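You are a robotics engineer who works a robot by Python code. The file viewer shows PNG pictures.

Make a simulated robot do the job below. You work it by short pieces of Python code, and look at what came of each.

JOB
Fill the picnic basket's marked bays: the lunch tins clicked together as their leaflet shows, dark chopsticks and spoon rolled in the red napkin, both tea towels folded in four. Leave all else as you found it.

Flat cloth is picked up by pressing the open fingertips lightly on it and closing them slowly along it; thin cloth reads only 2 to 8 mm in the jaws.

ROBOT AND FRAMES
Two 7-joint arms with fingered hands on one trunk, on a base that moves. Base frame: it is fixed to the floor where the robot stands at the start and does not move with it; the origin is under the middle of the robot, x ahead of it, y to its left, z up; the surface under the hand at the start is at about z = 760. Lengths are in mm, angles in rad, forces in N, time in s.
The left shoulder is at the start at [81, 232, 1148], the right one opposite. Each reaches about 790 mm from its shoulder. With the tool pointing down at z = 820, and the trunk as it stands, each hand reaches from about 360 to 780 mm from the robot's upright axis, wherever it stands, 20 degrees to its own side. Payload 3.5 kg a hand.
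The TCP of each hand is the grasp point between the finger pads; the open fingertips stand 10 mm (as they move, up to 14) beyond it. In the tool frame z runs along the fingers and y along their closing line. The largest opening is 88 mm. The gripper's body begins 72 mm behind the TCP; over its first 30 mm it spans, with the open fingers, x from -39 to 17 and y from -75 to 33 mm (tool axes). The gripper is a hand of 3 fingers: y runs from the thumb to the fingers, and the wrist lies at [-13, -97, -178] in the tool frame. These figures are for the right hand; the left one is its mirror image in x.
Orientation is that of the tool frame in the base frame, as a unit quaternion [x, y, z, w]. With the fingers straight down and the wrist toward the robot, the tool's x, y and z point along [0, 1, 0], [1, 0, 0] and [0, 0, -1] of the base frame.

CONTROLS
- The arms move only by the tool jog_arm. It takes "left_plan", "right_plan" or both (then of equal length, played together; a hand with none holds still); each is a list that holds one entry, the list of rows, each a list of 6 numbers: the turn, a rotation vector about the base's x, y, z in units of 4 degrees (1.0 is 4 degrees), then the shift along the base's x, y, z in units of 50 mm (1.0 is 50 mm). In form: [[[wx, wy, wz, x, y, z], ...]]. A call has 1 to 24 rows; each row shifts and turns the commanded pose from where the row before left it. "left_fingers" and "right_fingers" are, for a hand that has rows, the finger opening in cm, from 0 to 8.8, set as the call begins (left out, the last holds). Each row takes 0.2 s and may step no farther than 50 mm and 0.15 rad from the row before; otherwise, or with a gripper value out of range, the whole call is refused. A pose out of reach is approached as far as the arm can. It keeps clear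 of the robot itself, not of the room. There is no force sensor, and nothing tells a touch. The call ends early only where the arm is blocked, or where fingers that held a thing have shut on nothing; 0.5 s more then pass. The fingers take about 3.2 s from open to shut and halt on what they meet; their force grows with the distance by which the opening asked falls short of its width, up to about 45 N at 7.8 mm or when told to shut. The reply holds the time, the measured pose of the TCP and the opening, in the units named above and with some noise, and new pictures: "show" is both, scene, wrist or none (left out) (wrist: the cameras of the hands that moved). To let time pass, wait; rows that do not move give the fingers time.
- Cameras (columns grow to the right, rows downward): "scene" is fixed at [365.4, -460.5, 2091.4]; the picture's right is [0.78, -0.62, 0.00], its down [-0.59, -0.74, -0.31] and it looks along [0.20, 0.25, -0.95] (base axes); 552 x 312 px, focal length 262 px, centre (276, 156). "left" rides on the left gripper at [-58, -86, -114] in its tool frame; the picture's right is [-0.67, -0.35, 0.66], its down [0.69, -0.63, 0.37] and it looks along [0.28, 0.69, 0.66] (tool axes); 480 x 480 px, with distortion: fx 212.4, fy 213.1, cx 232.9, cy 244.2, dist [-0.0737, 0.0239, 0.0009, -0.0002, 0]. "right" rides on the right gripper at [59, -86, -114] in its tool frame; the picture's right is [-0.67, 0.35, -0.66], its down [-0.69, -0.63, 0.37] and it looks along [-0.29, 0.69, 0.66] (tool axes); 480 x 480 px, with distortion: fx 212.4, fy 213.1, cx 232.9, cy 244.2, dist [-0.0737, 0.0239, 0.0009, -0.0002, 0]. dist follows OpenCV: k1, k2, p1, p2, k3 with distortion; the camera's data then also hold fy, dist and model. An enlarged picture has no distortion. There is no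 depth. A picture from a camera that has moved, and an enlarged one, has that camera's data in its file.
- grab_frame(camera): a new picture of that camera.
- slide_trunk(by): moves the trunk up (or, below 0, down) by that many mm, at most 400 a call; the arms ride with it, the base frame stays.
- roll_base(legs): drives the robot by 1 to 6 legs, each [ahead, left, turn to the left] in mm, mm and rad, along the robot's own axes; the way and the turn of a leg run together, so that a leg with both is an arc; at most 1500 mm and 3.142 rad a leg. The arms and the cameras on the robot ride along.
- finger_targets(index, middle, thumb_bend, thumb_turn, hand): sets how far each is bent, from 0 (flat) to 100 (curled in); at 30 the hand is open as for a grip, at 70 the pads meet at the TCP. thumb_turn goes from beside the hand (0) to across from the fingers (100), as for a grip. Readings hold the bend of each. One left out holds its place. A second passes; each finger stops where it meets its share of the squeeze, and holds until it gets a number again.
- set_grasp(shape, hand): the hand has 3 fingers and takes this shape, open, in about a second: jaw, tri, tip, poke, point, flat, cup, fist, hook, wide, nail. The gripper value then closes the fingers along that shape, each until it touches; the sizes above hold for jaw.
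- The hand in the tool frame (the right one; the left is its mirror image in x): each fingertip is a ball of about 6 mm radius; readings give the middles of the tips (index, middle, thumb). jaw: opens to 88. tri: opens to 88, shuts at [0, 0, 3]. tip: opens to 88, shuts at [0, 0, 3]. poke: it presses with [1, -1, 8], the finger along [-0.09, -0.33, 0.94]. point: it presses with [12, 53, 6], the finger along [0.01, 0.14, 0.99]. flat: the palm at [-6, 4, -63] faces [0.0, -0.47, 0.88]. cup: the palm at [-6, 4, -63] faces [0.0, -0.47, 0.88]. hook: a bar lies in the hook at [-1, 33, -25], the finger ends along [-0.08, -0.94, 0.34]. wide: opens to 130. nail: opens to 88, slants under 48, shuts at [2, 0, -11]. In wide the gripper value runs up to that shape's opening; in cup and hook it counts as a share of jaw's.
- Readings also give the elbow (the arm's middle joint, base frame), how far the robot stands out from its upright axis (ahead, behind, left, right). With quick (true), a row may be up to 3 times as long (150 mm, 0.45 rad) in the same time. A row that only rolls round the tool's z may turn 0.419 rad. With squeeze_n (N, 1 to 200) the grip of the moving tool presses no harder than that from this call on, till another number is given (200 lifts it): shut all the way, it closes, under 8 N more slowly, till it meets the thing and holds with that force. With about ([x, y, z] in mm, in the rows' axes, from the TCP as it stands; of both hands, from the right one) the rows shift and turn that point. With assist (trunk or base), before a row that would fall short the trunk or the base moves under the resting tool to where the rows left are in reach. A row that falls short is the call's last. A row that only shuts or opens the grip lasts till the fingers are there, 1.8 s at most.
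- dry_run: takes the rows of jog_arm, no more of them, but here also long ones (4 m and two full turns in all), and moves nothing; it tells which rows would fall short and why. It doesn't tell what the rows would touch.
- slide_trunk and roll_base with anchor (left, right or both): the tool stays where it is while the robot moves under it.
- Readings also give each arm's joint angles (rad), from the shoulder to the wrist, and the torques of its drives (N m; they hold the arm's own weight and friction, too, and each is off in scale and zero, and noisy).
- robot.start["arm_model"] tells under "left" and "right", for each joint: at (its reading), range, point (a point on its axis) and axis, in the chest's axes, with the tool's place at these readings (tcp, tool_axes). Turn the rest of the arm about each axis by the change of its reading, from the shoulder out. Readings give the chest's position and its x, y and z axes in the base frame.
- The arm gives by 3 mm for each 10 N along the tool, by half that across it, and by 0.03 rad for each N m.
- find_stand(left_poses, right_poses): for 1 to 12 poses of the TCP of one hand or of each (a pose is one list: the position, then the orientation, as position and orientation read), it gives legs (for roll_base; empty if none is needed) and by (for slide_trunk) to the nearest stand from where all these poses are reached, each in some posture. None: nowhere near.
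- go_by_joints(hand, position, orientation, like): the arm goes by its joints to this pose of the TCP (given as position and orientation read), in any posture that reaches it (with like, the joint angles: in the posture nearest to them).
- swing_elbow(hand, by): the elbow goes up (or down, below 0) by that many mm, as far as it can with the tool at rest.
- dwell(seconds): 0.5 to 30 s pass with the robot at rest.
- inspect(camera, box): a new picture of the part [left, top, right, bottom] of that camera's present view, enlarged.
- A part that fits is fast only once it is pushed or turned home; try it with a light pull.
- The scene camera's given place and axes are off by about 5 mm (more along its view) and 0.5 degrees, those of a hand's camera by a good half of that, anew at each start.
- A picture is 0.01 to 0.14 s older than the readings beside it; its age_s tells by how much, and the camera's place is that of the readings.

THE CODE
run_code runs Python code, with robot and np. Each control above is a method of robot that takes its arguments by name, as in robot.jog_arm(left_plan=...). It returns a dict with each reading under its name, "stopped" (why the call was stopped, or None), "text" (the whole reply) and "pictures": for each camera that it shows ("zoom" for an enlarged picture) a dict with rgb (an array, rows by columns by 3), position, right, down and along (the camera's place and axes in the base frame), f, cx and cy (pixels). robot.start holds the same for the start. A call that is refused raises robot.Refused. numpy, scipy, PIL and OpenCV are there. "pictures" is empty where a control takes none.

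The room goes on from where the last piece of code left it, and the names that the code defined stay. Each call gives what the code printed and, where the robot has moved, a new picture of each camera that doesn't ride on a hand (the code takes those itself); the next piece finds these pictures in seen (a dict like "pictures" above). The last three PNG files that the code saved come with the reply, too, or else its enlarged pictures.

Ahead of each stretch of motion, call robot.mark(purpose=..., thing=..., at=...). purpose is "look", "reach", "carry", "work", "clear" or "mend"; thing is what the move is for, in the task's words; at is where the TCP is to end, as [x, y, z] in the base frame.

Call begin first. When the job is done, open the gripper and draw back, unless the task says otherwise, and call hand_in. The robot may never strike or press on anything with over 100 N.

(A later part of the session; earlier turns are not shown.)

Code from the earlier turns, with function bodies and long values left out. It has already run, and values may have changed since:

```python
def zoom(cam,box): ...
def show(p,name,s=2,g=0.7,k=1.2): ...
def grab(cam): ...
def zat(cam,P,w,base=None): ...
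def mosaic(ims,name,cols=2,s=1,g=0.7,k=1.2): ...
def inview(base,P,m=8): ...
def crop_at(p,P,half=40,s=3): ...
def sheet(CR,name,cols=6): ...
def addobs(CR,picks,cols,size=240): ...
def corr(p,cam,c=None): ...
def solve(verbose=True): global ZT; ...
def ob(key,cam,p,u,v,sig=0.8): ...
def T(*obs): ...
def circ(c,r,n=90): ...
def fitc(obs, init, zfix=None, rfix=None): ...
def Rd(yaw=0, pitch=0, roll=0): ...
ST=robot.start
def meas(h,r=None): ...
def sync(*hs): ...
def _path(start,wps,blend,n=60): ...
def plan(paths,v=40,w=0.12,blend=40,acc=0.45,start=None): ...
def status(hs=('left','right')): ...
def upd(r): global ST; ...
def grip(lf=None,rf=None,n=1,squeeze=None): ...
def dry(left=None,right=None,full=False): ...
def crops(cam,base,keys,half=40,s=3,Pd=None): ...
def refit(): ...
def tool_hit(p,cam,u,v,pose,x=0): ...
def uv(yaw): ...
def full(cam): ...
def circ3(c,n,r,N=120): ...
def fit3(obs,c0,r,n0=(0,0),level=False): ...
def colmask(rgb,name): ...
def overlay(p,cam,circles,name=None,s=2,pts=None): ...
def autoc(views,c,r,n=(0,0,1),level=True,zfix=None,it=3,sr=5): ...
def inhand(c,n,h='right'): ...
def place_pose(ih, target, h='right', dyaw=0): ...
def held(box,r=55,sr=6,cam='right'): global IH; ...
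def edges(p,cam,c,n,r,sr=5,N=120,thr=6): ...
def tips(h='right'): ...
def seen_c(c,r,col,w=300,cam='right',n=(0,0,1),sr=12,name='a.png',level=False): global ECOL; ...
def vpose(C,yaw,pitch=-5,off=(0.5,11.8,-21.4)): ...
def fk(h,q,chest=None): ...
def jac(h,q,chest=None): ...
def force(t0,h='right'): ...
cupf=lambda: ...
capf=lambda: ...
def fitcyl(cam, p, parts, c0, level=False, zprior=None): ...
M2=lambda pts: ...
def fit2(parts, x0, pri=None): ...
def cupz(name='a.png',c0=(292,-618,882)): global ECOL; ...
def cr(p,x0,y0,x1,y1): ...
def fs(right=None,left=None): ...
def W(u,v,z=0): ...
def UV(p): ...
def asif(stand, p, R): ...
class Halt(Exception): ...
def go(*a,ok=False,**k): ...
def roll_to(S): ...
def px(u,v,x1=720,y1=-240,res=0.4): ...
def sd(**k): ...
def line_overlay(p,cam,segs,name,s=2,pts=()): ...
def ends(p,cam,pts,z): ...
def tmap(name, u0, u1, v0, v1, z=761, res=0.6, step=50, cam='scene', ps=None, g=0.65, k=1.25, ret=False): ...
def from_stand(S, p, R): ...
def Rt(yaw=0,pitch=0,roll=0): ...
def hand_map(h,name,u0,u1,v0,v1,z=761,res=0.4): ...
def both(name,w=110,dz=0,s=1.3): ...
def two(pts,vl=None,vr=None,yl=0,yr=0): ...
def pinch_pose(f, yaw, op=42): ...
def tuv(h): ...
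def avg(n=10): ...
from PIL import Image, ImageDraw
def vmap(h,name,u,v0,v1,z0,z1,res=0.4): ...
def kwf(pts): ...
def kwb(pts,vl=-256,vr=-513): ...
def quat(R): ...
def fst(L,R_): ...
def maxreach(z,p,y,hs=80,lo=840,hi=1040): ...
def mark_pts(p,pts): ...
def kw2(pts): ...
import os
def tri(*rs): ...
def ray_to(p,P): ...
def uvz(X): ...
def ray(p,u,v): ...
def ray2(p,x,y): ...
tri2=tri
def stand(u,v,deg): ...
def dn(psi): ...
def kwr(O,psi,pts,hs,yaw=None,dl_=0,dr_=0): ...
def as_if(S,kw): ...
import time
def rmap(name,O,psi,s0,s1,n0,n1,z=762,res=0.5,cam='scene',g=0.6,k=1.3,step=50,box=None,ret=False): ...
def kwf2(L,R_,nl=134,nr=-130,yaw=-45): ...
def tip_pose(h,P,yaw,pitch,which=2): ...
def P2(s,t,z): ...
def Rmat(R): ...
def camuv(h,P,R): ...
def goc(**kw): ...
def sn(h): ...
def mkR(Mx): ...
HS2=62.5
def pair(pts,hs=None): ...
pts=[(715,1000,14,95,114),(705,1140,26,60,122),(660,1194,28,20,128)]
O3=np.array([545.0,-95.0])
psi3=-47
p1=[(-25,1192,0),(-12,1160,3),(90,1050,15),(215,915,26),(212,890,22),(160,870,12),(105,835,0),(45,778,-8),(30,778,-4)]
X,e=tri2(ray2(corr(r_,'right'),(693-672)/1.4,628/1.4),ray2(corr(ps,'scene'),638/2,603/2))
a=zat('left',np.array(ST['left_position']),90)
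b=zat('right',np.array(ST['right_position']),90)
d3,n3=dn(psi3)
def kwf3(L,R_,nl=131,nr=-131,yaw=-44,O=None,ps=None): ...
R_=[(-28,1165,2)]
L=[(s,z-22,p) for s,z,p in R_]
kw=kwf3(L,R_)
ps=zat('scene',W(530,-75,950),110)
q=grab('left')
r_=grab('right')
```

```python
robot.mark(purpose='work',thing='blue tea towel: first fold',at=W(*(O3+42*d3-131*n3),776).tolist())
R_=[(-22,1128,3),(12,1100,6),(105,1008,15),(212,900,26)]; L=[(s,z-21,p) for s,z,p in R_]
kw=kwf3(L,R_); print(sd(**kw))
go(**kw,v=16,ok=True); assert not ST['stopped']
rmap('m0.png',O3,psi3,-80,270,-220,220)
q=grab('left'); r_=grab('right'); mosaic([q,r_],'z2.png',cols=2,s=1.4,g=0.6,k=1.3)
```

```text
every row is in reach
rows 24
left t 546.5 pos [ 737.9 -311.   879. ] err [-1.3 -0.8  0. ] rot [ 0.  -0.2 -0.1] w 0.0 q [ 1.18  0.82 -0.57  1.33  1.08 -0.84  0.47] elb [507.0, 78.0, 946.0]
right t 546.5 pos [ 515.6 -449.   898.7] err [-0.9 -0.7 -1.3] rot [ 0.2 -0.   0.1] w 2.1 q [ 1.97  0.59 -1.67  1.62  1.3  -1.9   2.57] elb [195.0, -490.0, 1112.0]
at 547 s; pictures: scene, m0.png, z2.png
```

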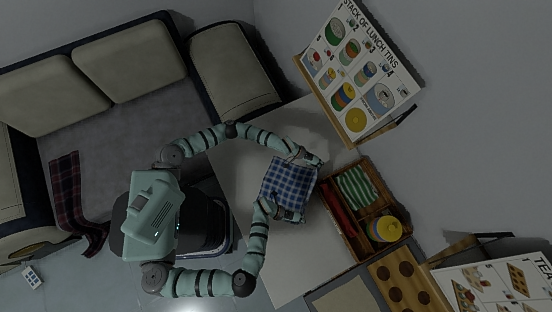

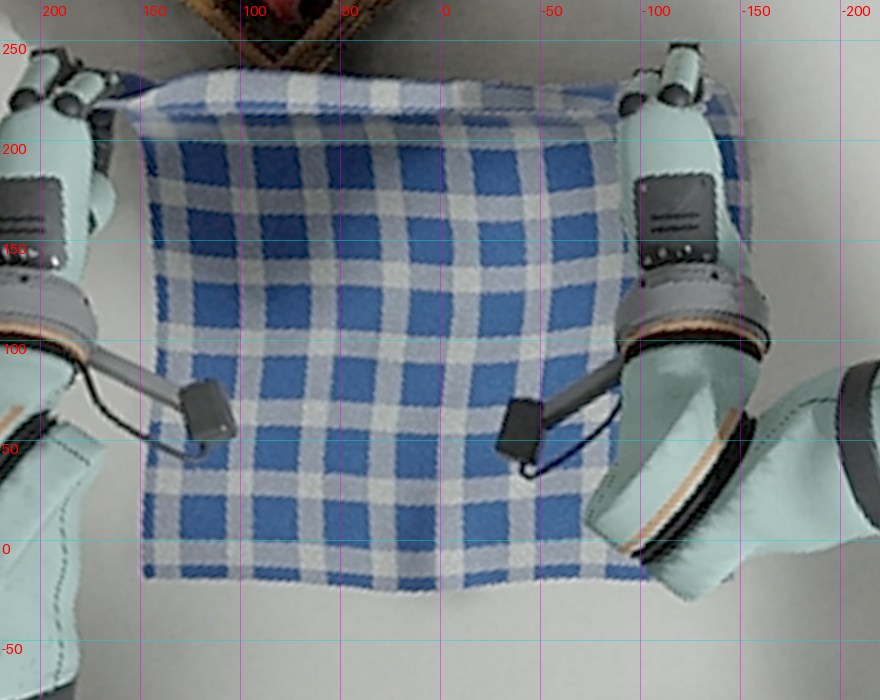

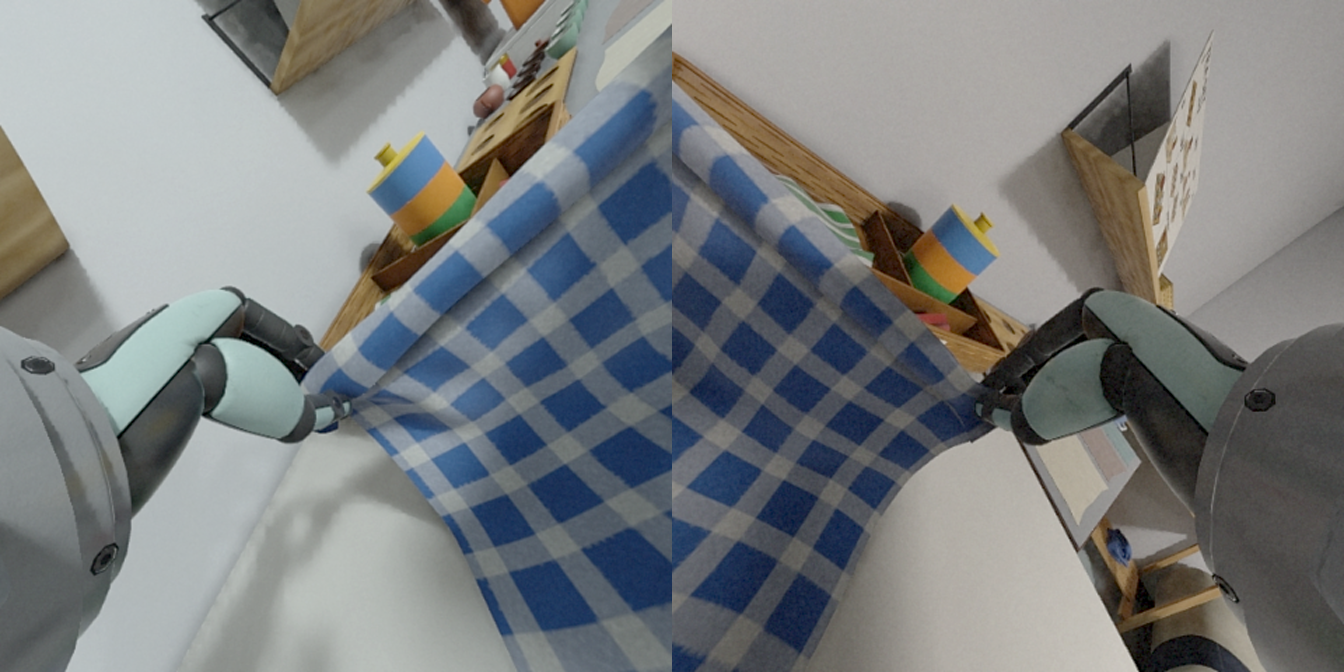

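```python
R_=[(168,886,15),(108,852,3),(55,815,-8),(28,796,-12)]; L=[(172,868,15),(117,842,3),(69,812,-8),(43,796,-12)]
kw=kwf3(L,R_,nl=131,nr=-132); print(sd(**kw))
go(**kw,v=[14,14,12,8],ok=True); assert not ST['stopped']
rmap('m0.png',O3,psi3,-80,260,-220,220)
a=rmap('',O3,psi3,-70,130,20,220,cam='left',res=0.33,ret=True,step=25); b=rmap('',O3,psi3,-70,130,-220,-20,cam='right',res=0.33,ret=True,step=25)
Image.fromarray(np.hstack([np.array(a),np.array(b)])).save('z2.png')
```

```text
every row is in reach
rows 19
left t 551.0 pos [ 648.3 -166.4  796.1] err [-1.9  0.2  0.1] rot [ 0.  -0.  -0.2] w 0.0 q [ 1.1   1.09 -0.72  1.61  1.61 -1.48  0.74] elb [508.0, 153.0, 974.0]
right t 551.0 pos [ 417.4 -292.2  794.8] err [-1.3  0.2 -1.2] rot [-0.  -0.2  0.3] w 1.1 q [ 1.86  0.49 -1.57  1.77  1.74 -1.8   2.66] elb [210.0, -476.0, 1072.0]
at 551 s; pictures: scene, m0.png, z2.png
```

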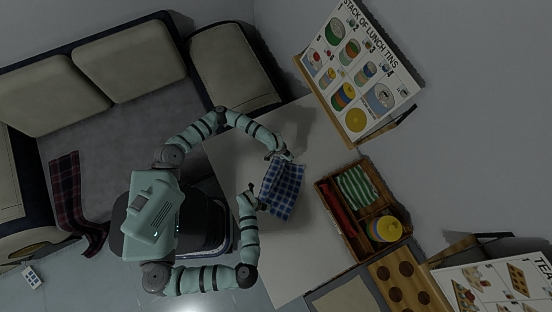

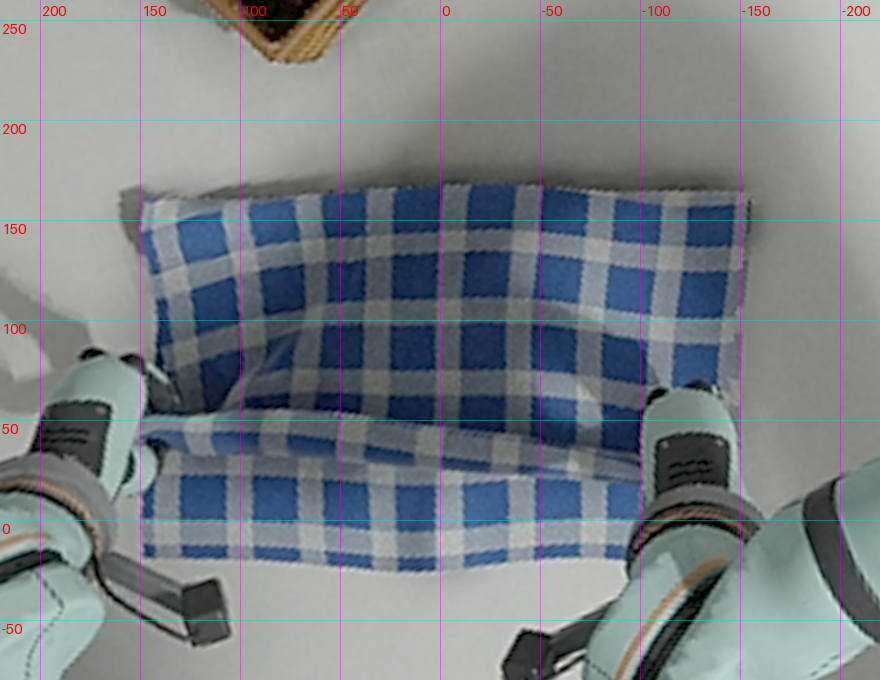

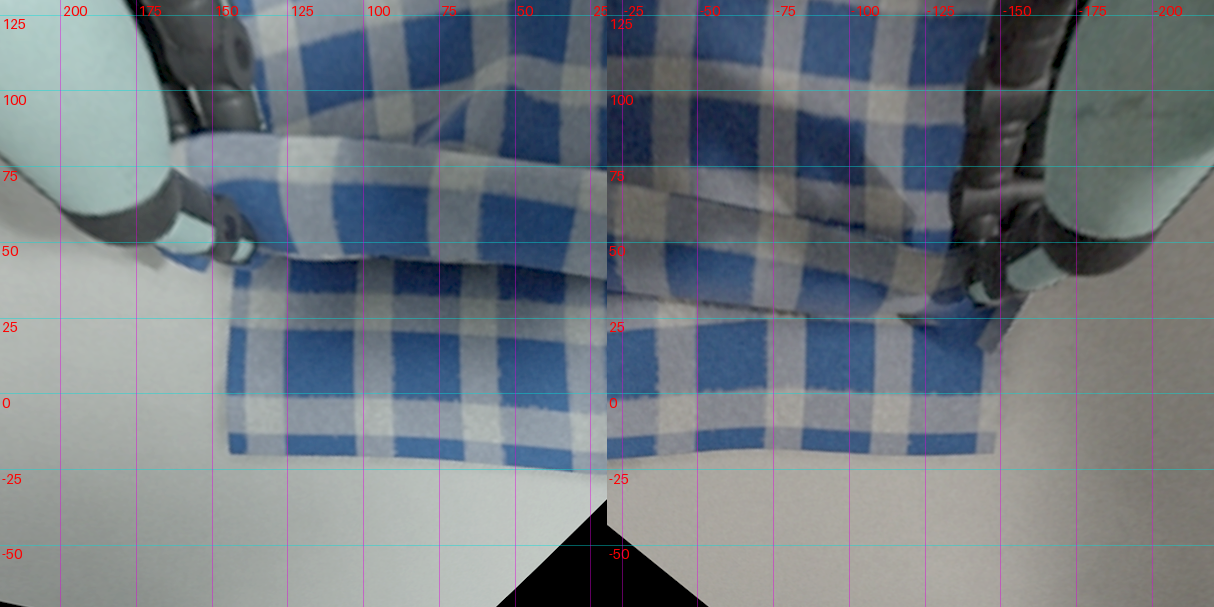

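```python
status()
```

```text
left t 551.0 pos [ 648.3 -166.4  796.1] err [-1.9  0.2  0.1] rot [ 0.  -0.  -0.2] w 0.0 q [ 1.1   1.09 -0.72  1.61  1.61 -1.48  0.74] elb [508.0, 153.0, 974.0]
right t 551.0 pos [ 417.4 -292.2  794.8] err [-1.3  0.2 -1.2] rot [-0.  -0.2  0.3] w 1.1 q [ 1.86  0.49 -1.57  1.77  1.74 -1.8   2.66] elb [210.0, -476.0, 1072.0]
at 551 s; pictures: none, as the robot has not moved
```

```python
rmap('a.png',O3,psi3,-80,240,-210,210,z=768,res=0.5)
print(O3,psi3,HS2)
```

```text
[545. -95.] -47 62.5
at 551 s; pictures: a.png
```

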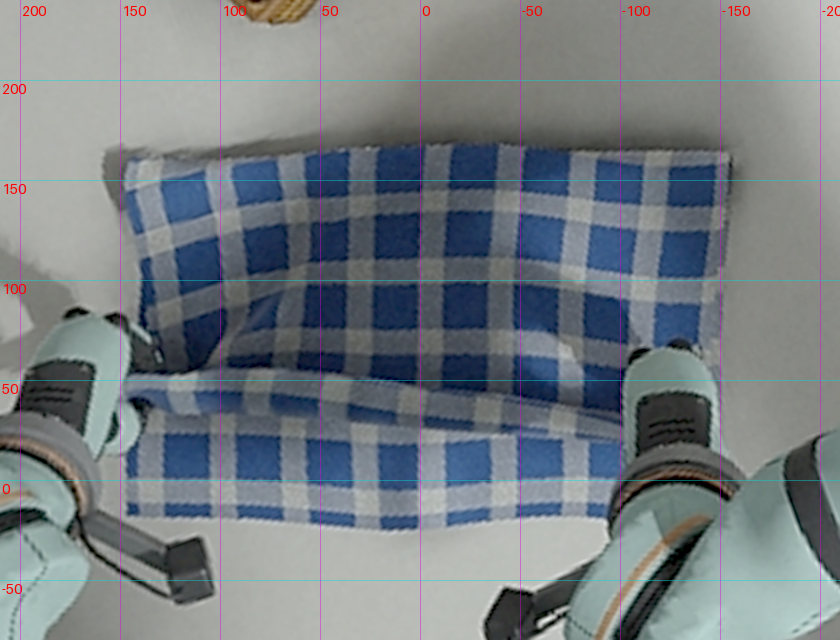

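```python
L=grab('left'); R=grab('right')
mosaic([L,R],'a.png',s=1.6)
both('b.png',w=150,s=1.3)
print(tuv('left'),tuv('right'))
```

```text
[(666.4, -44.0, 791.7), (676.8, -32.6, 792.5), (665.3, -34.7, 795.2)] [(473.0, -207.1, 790.7), (461.7, -213.9, 792.0), (462.8, -200.7, 795.0)]
at 551 s; pictures: a.png, b.png
```

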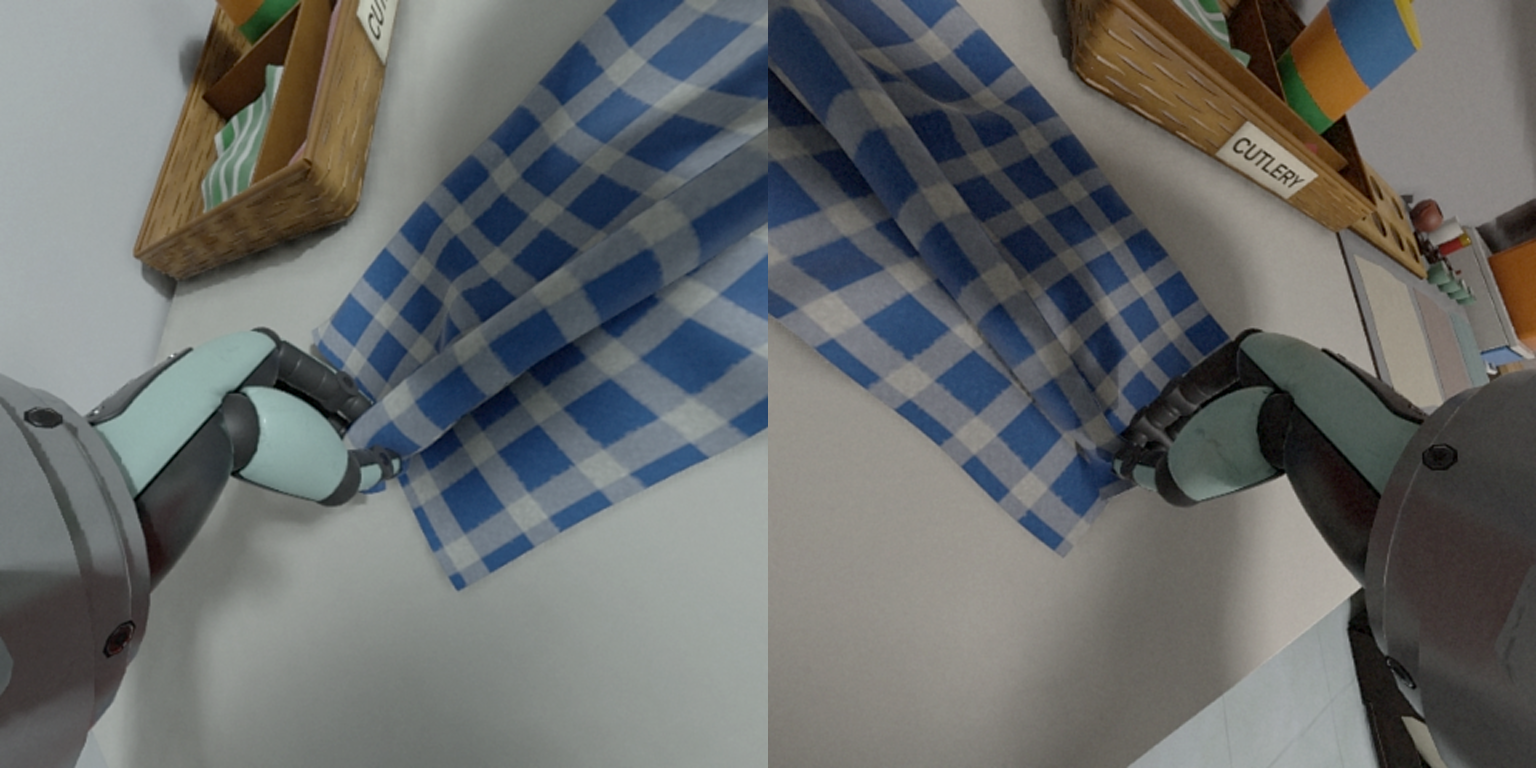

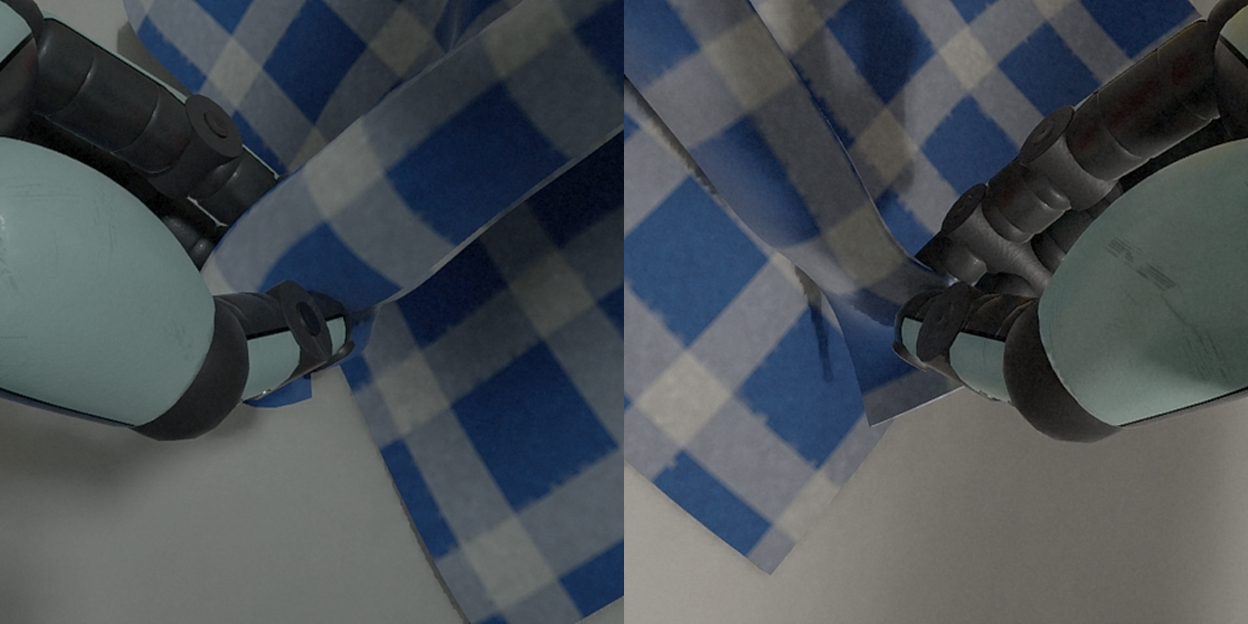

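```python
for p in (-20,-28,-36):
    kw=kwf3([(40,790,p)],[(24,790,p)])
    print(p, sd(left=kw['left']), '|', sd(right=kw['right']))
print([ (j['range']) for j in robot.start['arm_model']['left']['joints']] if 'joints' in robot.start['arm_model']['left'] else robot.start['arm_model']['left'])
```

```text
-20 every row is in reach | every row is in reach
-28 every row is in reach | every row is in reach
-36 every row is in reach | every row is in reach
{'at': [2.03837, 0.54681, -1.36659, 1.5125, 1.82143, -1.76296, 1.97467], 'range': [[-1.15192, 2.96706], [-0.40143, 2.56563], [-2.56563, 2.56563], [0.03491, 2.51327], [-2.86234, 2.86234], [-2.86234, 2.86234], [-3.00197, 3.00197]], 'point': [[36.7, 174.8, 0.5], [54.4, 233.7, 28.1], [132.5, 243.1, 72.6], [318.2, 236.5, 176.2], [358.7, 151.1, 192.7], [392.1, -40.3, 197.7], [432.2, -40.2, 160.1]], 'axis': [[0.0006, -0.9558, -0.294], [-0.4532, -0.2624, 0.8519], [-0.8643, -0.1047, -0.492], [0.488, 0.0624, -0.8706], [-0.172, 0.9848, -0.0258], [-0.9087, 0.343, -0.2381], [-0.7299, -0.0009, 0.6836]], 'slides': [False, False, False, False, False, False, False], 'tcp': [518.0, -52.7, 39.1], 'tool_axes': [[0.002, 1.0, 0.0035], [0.9852, -0.0026, 0.1715], [0.1715, 0.0031, -0.9852]]}
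at 551 s; pictures: scene
```

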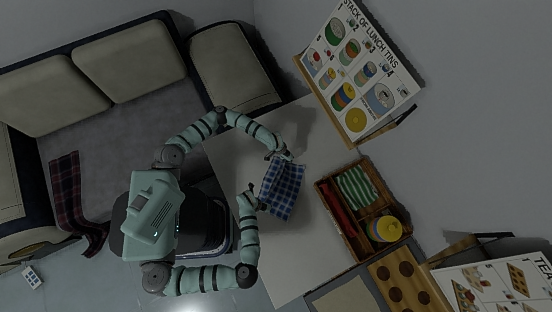

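```python
kw=kwf3([(40,787,-30)],[(25,787,-30)])
robot.mark(purpose='work',thing='blue tea towel',at=[float(x) for x in kw['right'][-1][0]])
goc(**kw,v=60)
L=grab('left'); R=grab('right')
mosaic([L,R],'a.png',s=1.6)
rmap('b.png',O3,psi3,-80,240,-210,210,z=768,res=0.5)
```

```text
rows 5
left t 552.3 pos [ 647.  -164.7  787.2] err [-1.6 -0.7  0.2] rot [ 0.1  0.1 -0.2] w 0.0 q [ 1.3   0.96 -0.88  1.32  1.86 -1.81  0.78] elb [519.0, 93.0, 986.0]
right t 552.3 pos [ 416.  -289.   786.2] err [-2.   0.3 -0.8] rot [ 0.  -0.2 -0. ] w 1.0 q [ 1.75  0.52 -1.45  1.62  1.92 -1.7   2.36] elb [198.0, -492.0, 1045.0]
at 554 s; pictures: scene, a.png, b.png
```

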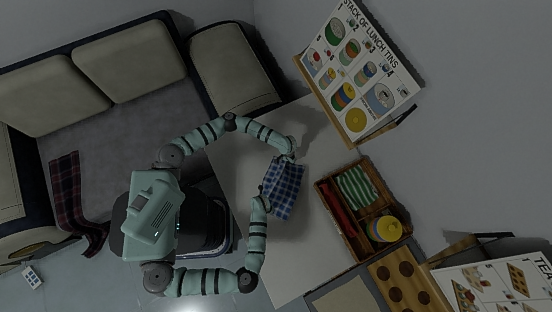

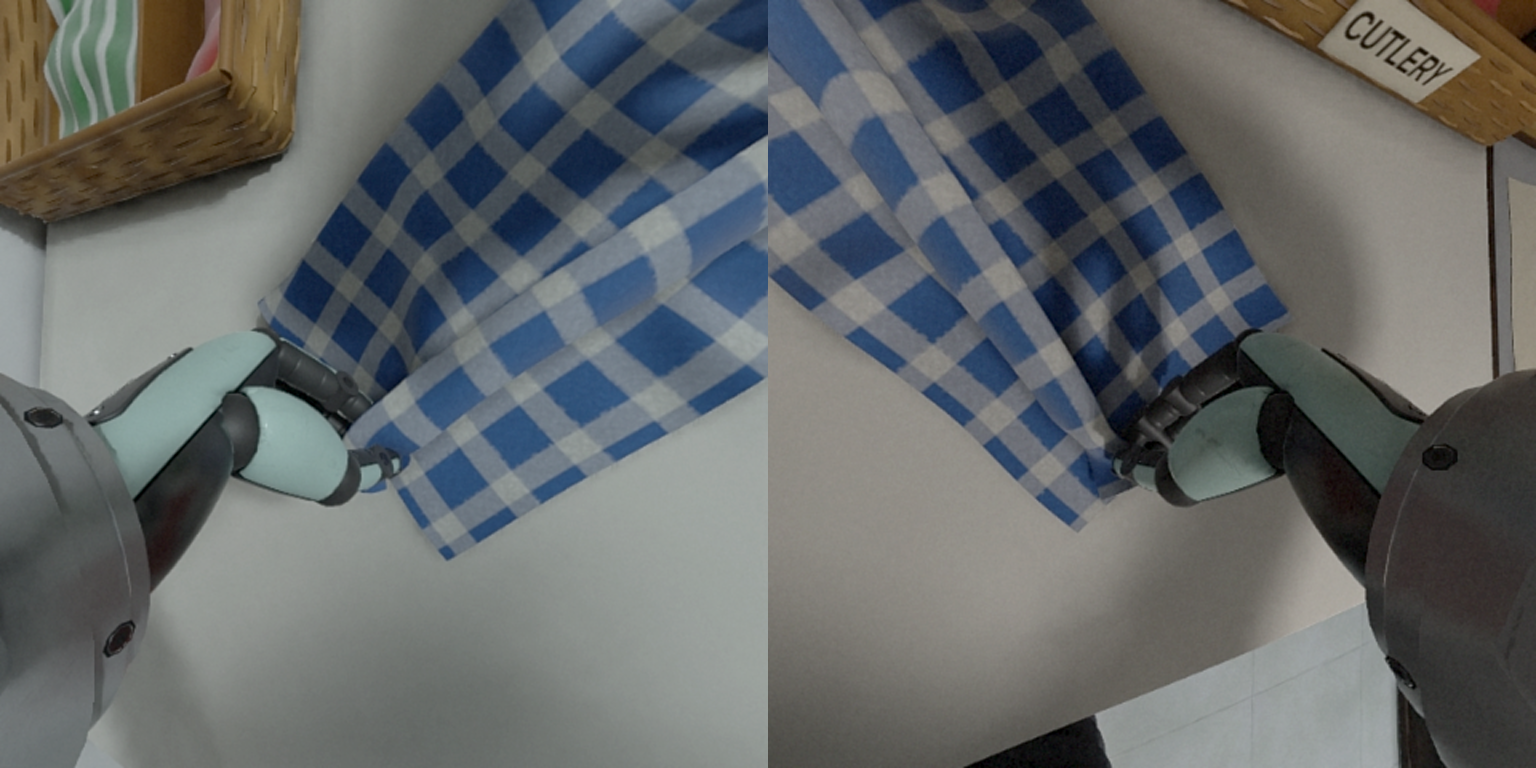

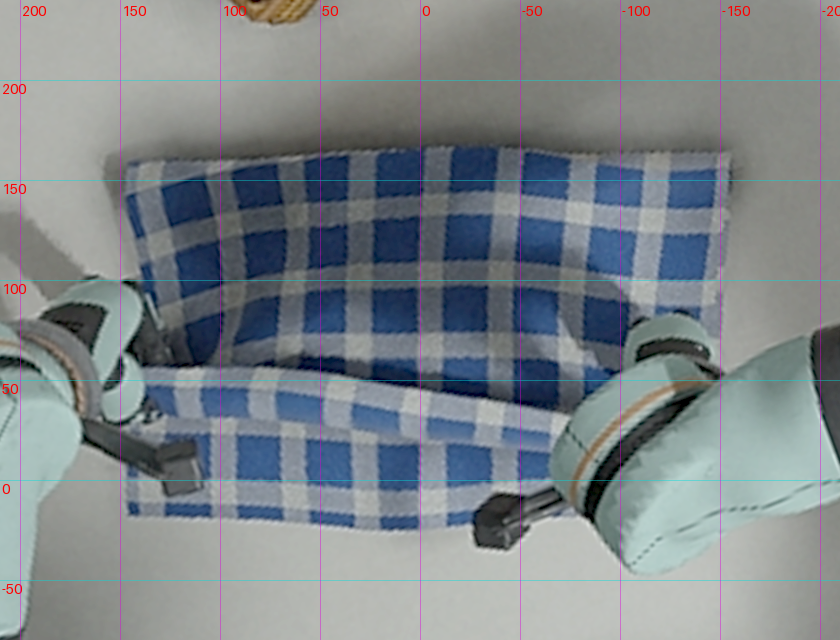

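```python
N=11
Lp=[(40-26*i/N,787+13*i/N,-30) for i in range(1,N+1)]
Rp=[(25-26*i/N,787+13*i/N,-30) for i in range(1,N+1)]
kw=kwf3([Lp[-1]],[Rp[-1]])
robot.mark(purpose='clear',thing='blue tea towel',at=[float(x) for x in kw['right'][-1][0]])
goc(**kw,lf=60,rf=60,v=14)
L=grab('left'); R=grab('right')
mosaic([L,R],'a.png',s=1.6)
rmap('b.png',O3,psi3,-80,240,-210,210,z=768,res=0.5)
```

```text
rows 3
left t 555.2 pos [ 633.5 -141.9  799.6] err [-1.4  0.  -0.4] rot [ 0.1  0.  -0.1] w 62.3 q [ 1.26  1.05 -0.87  1.46  1.91 -1.83  0.83] elb [519.0, 122.0, 995.0]
right t 555.2 pos [ 402.4 -267.8  798.8] err [-1.9 -0.6 -1.2] rot [-0.1 -0.2  0.1] w 62.2 q [ 1.79  0.52 -1.46  1.69  1.96 -1.71  2.45] elb [202.0, -488.0, 1058.0]
at 555 s; pictures: scene, a.png, b.png
```

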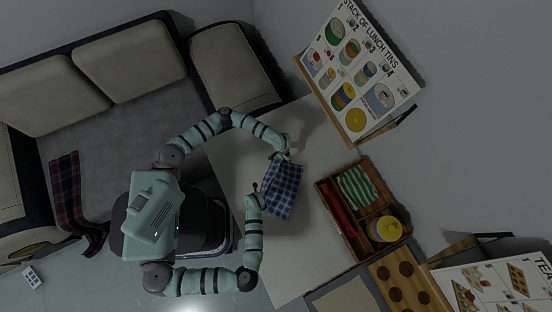

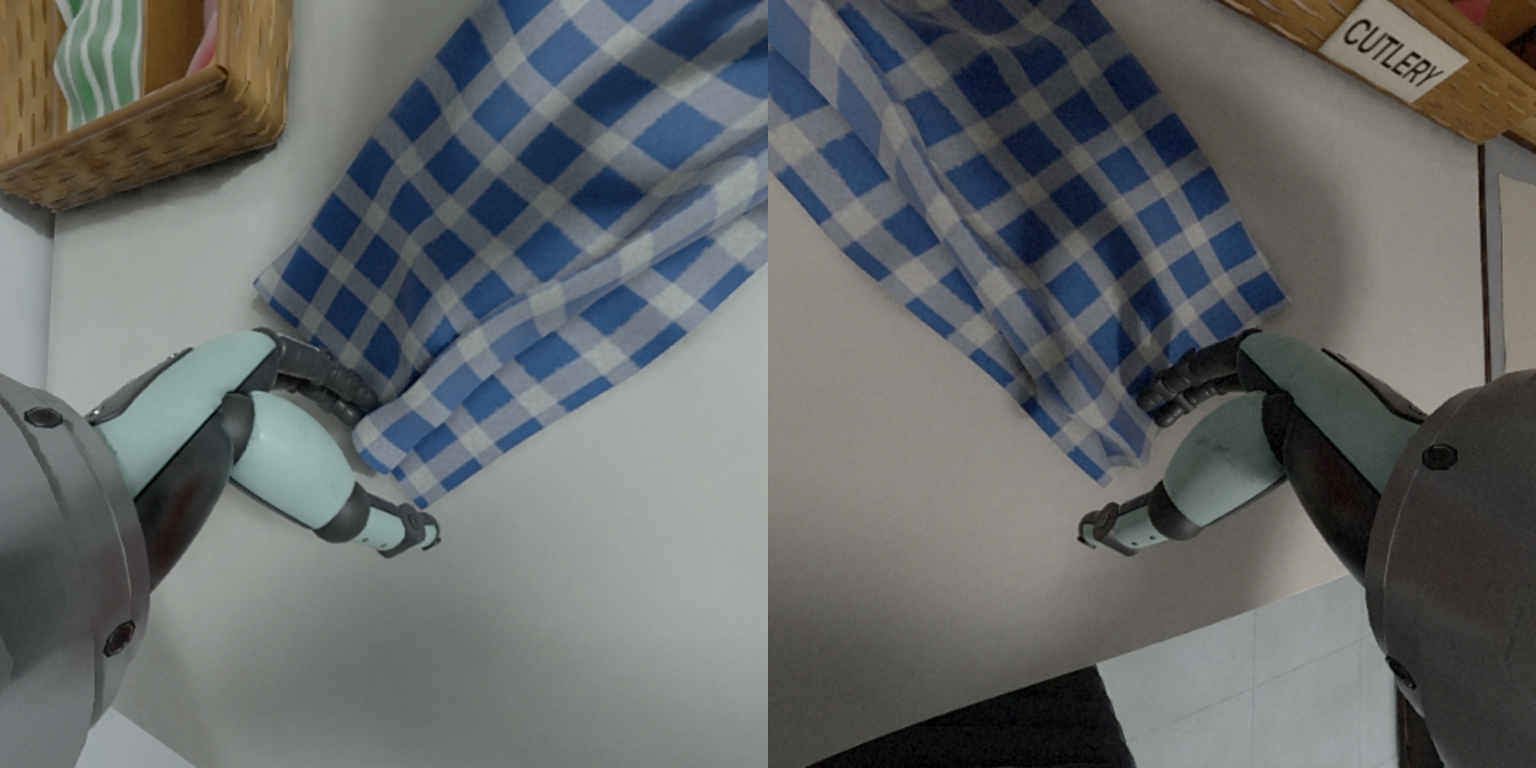

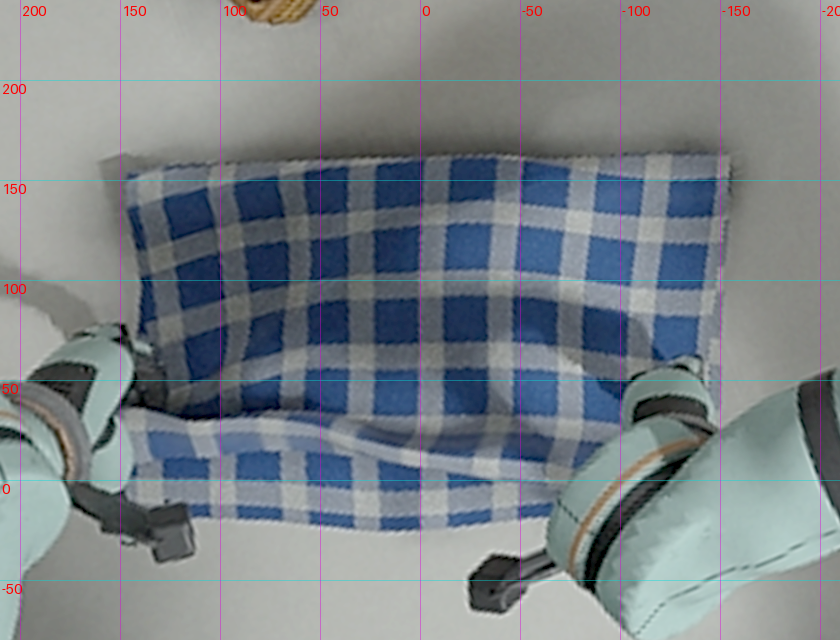

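```python
S4=stand(105,-350,0)
YA=psi3+90
def pk(sl,sr,z,nl=0,nr=0,yo=9,ro=6,p=2):
    return dict(left=[(W(*(O3+sl*d3+nl*n3),z),Rt(YA-yo,p,-ro))],right=[(W(*(O3+sr*d3+nr*n3),z),Rt(YA+yo,p,ro))])
hov=pk(15,165,870)
ai=as_if(S4,hov)
for h in ai: print(h, UV(ai[h][0][0]), ai[h][0][0].round(0), 'now', UV(meas(h)[0]))
up=kwf3([(24,835,-24)],[(9,835,-24)])
kw={h:up[h]+ai[h] for h in up}
print(sd(**kw))
print(sd(**as_if(S4,pk(28,150,768))))
```

```text
left [516.5  -1.5] [ 506. -102.  870.] now [649.  -16.2]
right [ 567.7 -142.5] [ 529. -250.  870.] now [ 446.8 -184.5]
every row is in reach
every row is in reach
at 555 s; pictures: scene
```

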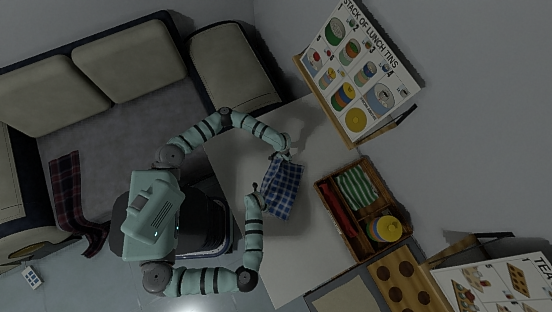

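```python
robot.mark(purpose='clear',thing='blue tea towel',at=[float(x) for x in kw['right'][-1][0]])
goc(**kw,lf=42,rf=42,v=35) if False else goc(**kw,v=[25,40])
L=grab('left'); R=grab('right')
mosaic([L,R],'a.png',s=1.6)
rmap('b.png',O3,psi3,-80,240,-210,210,z=768,res=0.5)
```

```text
rows 14
left t 559.2 pos [ 505.1 -102.4  870.3] err [-1.3 -0.6  0.3] rot [ 0.   0.  -0.3] w 62.3 q [ 1.12  1.3  -0.77  2.52  1.74 -2.37  2.82] elb [503.0, 197.0, 1017.0]
right t 559.2 pos [ 526.8 -251.1  869. ] err [-2.4 -1.  -1. ] rot [ 0.3  0.2 -0.1] w 62.0 q [ 1.63  0.44 -1.09  1.47  1.52 -1.24  0.84] elb [204.0, -479.0, 1010.0]
at 559 s; pictures: scene, a.png, b.png
```

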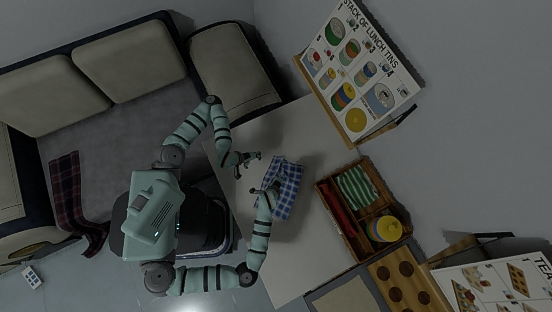

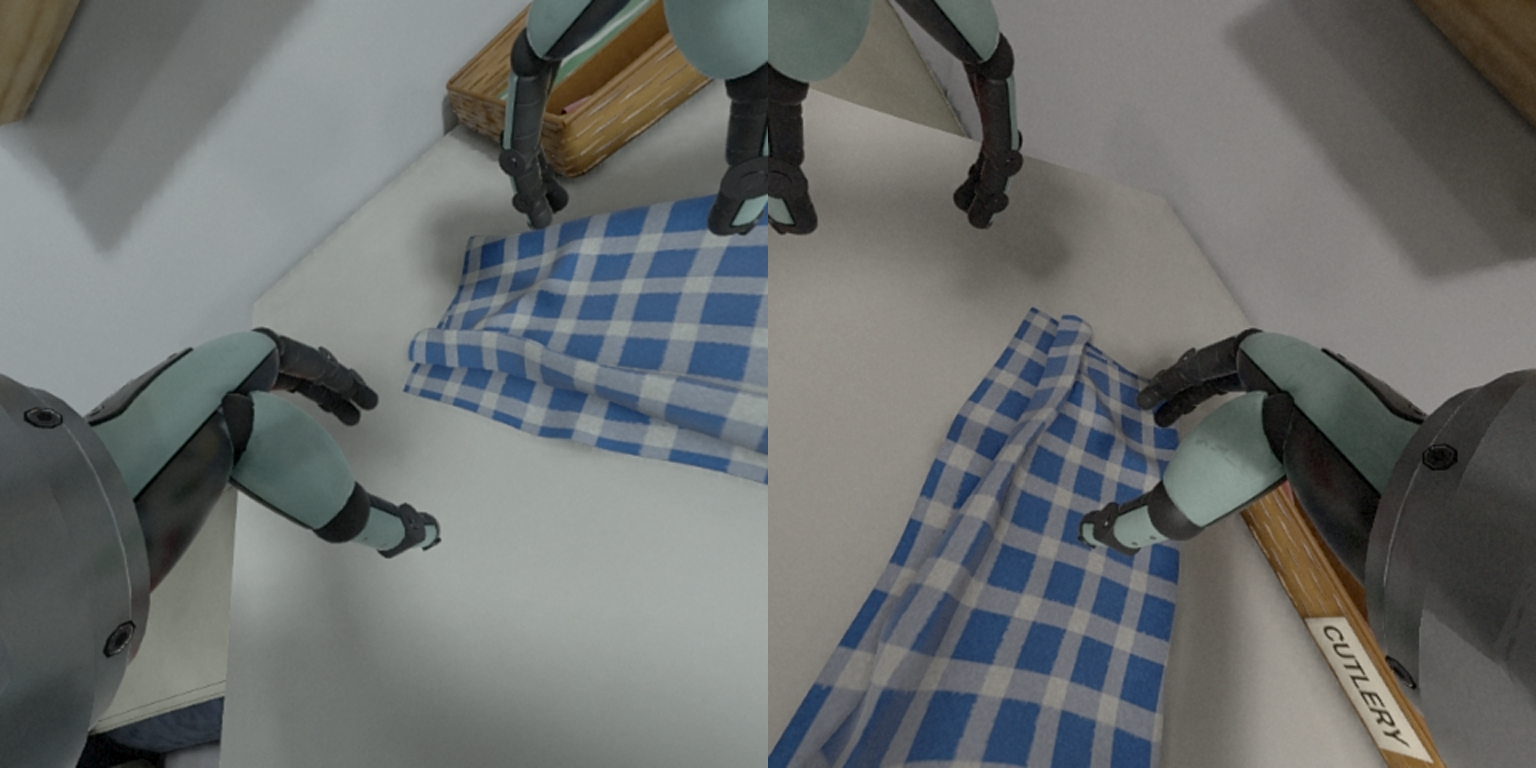

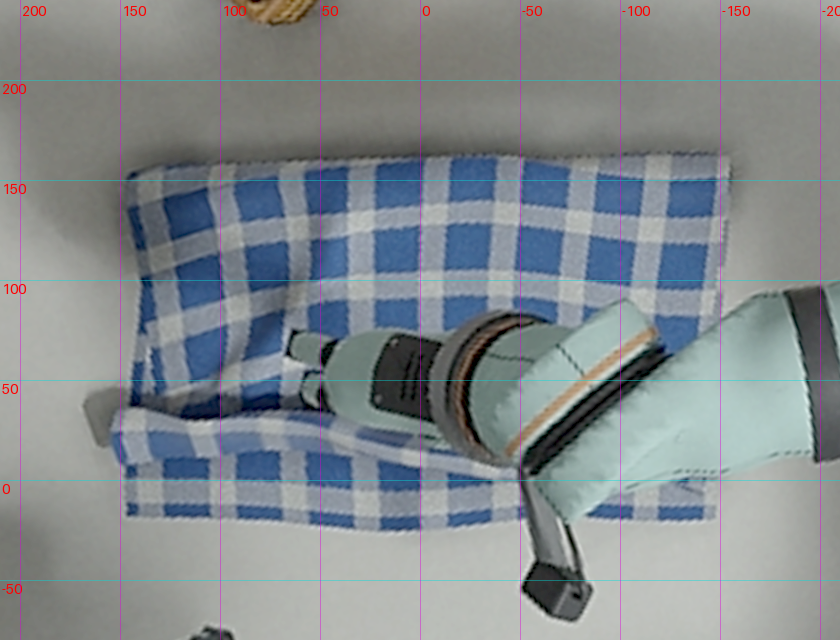

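```python
a=zoom('left',[240,150,480,390]); b=zoom('right',[0,170,300,470])
mosaic([a,b],'a.png',s=1.6)
a=zoom('left',[240,170,340,270]); b=zoom('right',[130,180,230,280])
mosaic([a,b],'b.png',s=1.4)
```

```text
at 559 s; pictures: a.png, b.png
```

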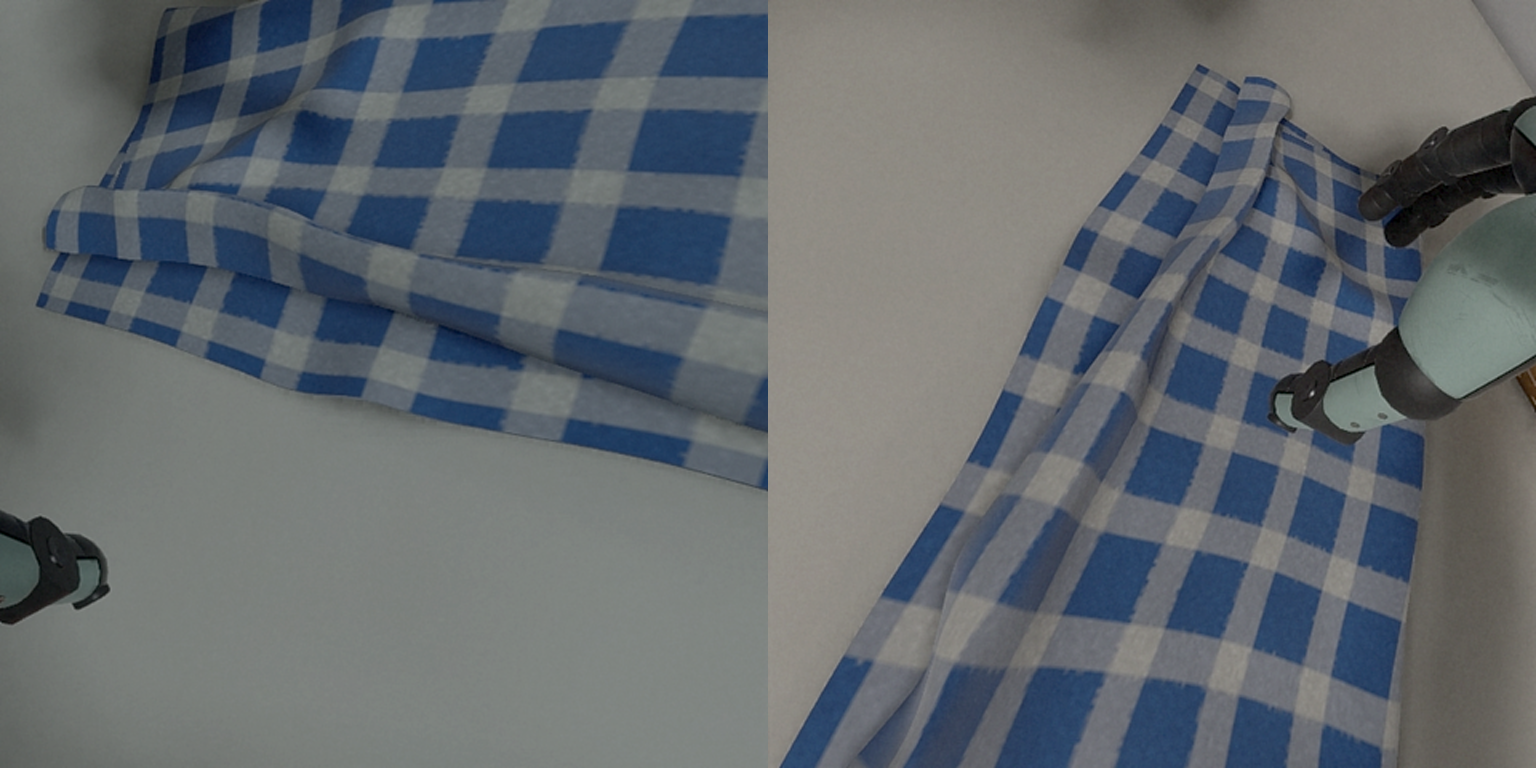

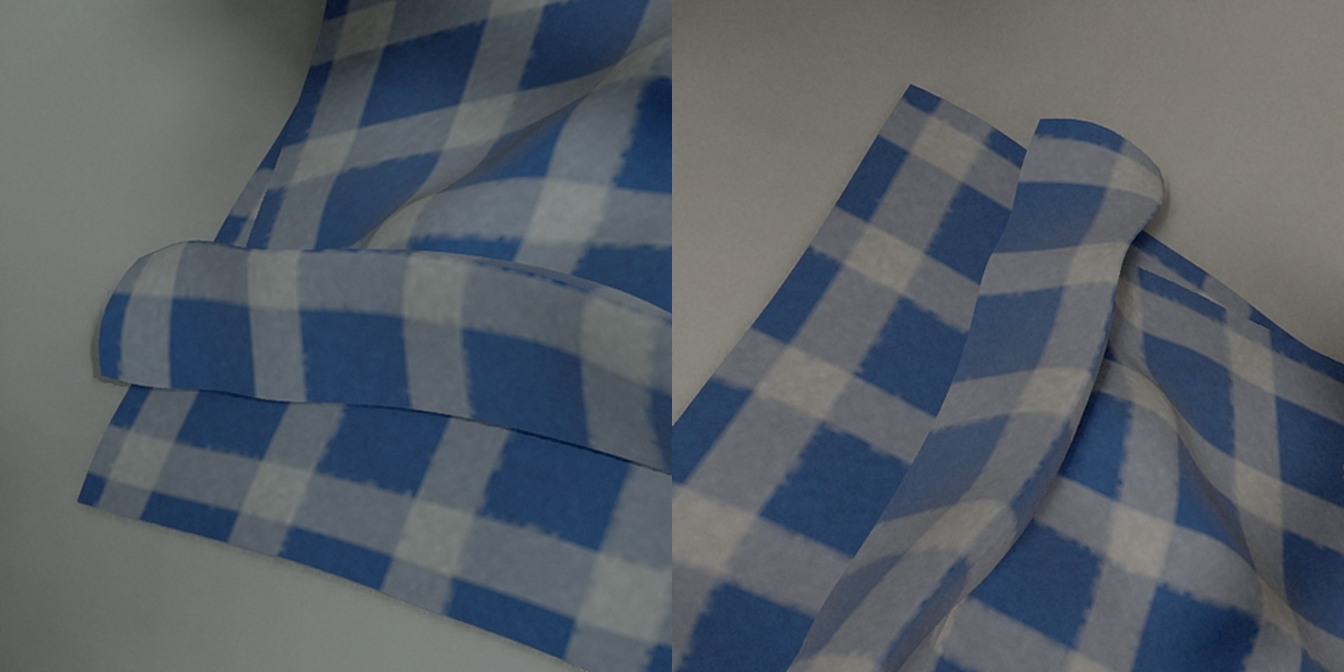

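```python
robot.mark(purpose='reach',thing='blue tea towel',at=[float(x) for x in hov['right'][0][0]])
r=roll_to(S4)
print(r.get('stopped'))
L=grab('left'); R=grab('right')
mosaic([L,R],'a.png',s=1.6)
rmap('b.png',O3,psi3,-80,240,-210,210,z=768,res=0.5)
def sn3(h):
    p=UV(meas(h)[0])-O3; return (round(float(p@d3),1),round(float(p@n3),1),round(float(meas(h)[0][2]),1))
print(sn3('left'),sn3('right'))
```

```text
base [31.4, -365.7, -0.2] [ 101.8 -352.6] wanted [  35.018 -363.729   -0.195]
left t 561.8 pos [ 521.4 -217.7  870.2] err [0. 0. 0.] rot [0. 0. 0.] w 62.3 q [ 1.12  1.3  -0.77  2.52  1.74 -2.37  2.82] elb [401.0, 58.0, 1017.0]
right t 561.8 pos [ 599.6 -346.   868.7] err [0. 0. 0.] rot [0. 0. 0.] w 62.0 q [ 1.63  0.44 -1.09  1.47  1.52 -1.24  0.84] elb [392.0, -682.0, 1010.0]
None
(18.7, -5.4, 870.2) (168.8, -6.5, 868.7)
at 562 s; pictures: scene, a.png, b.png
```

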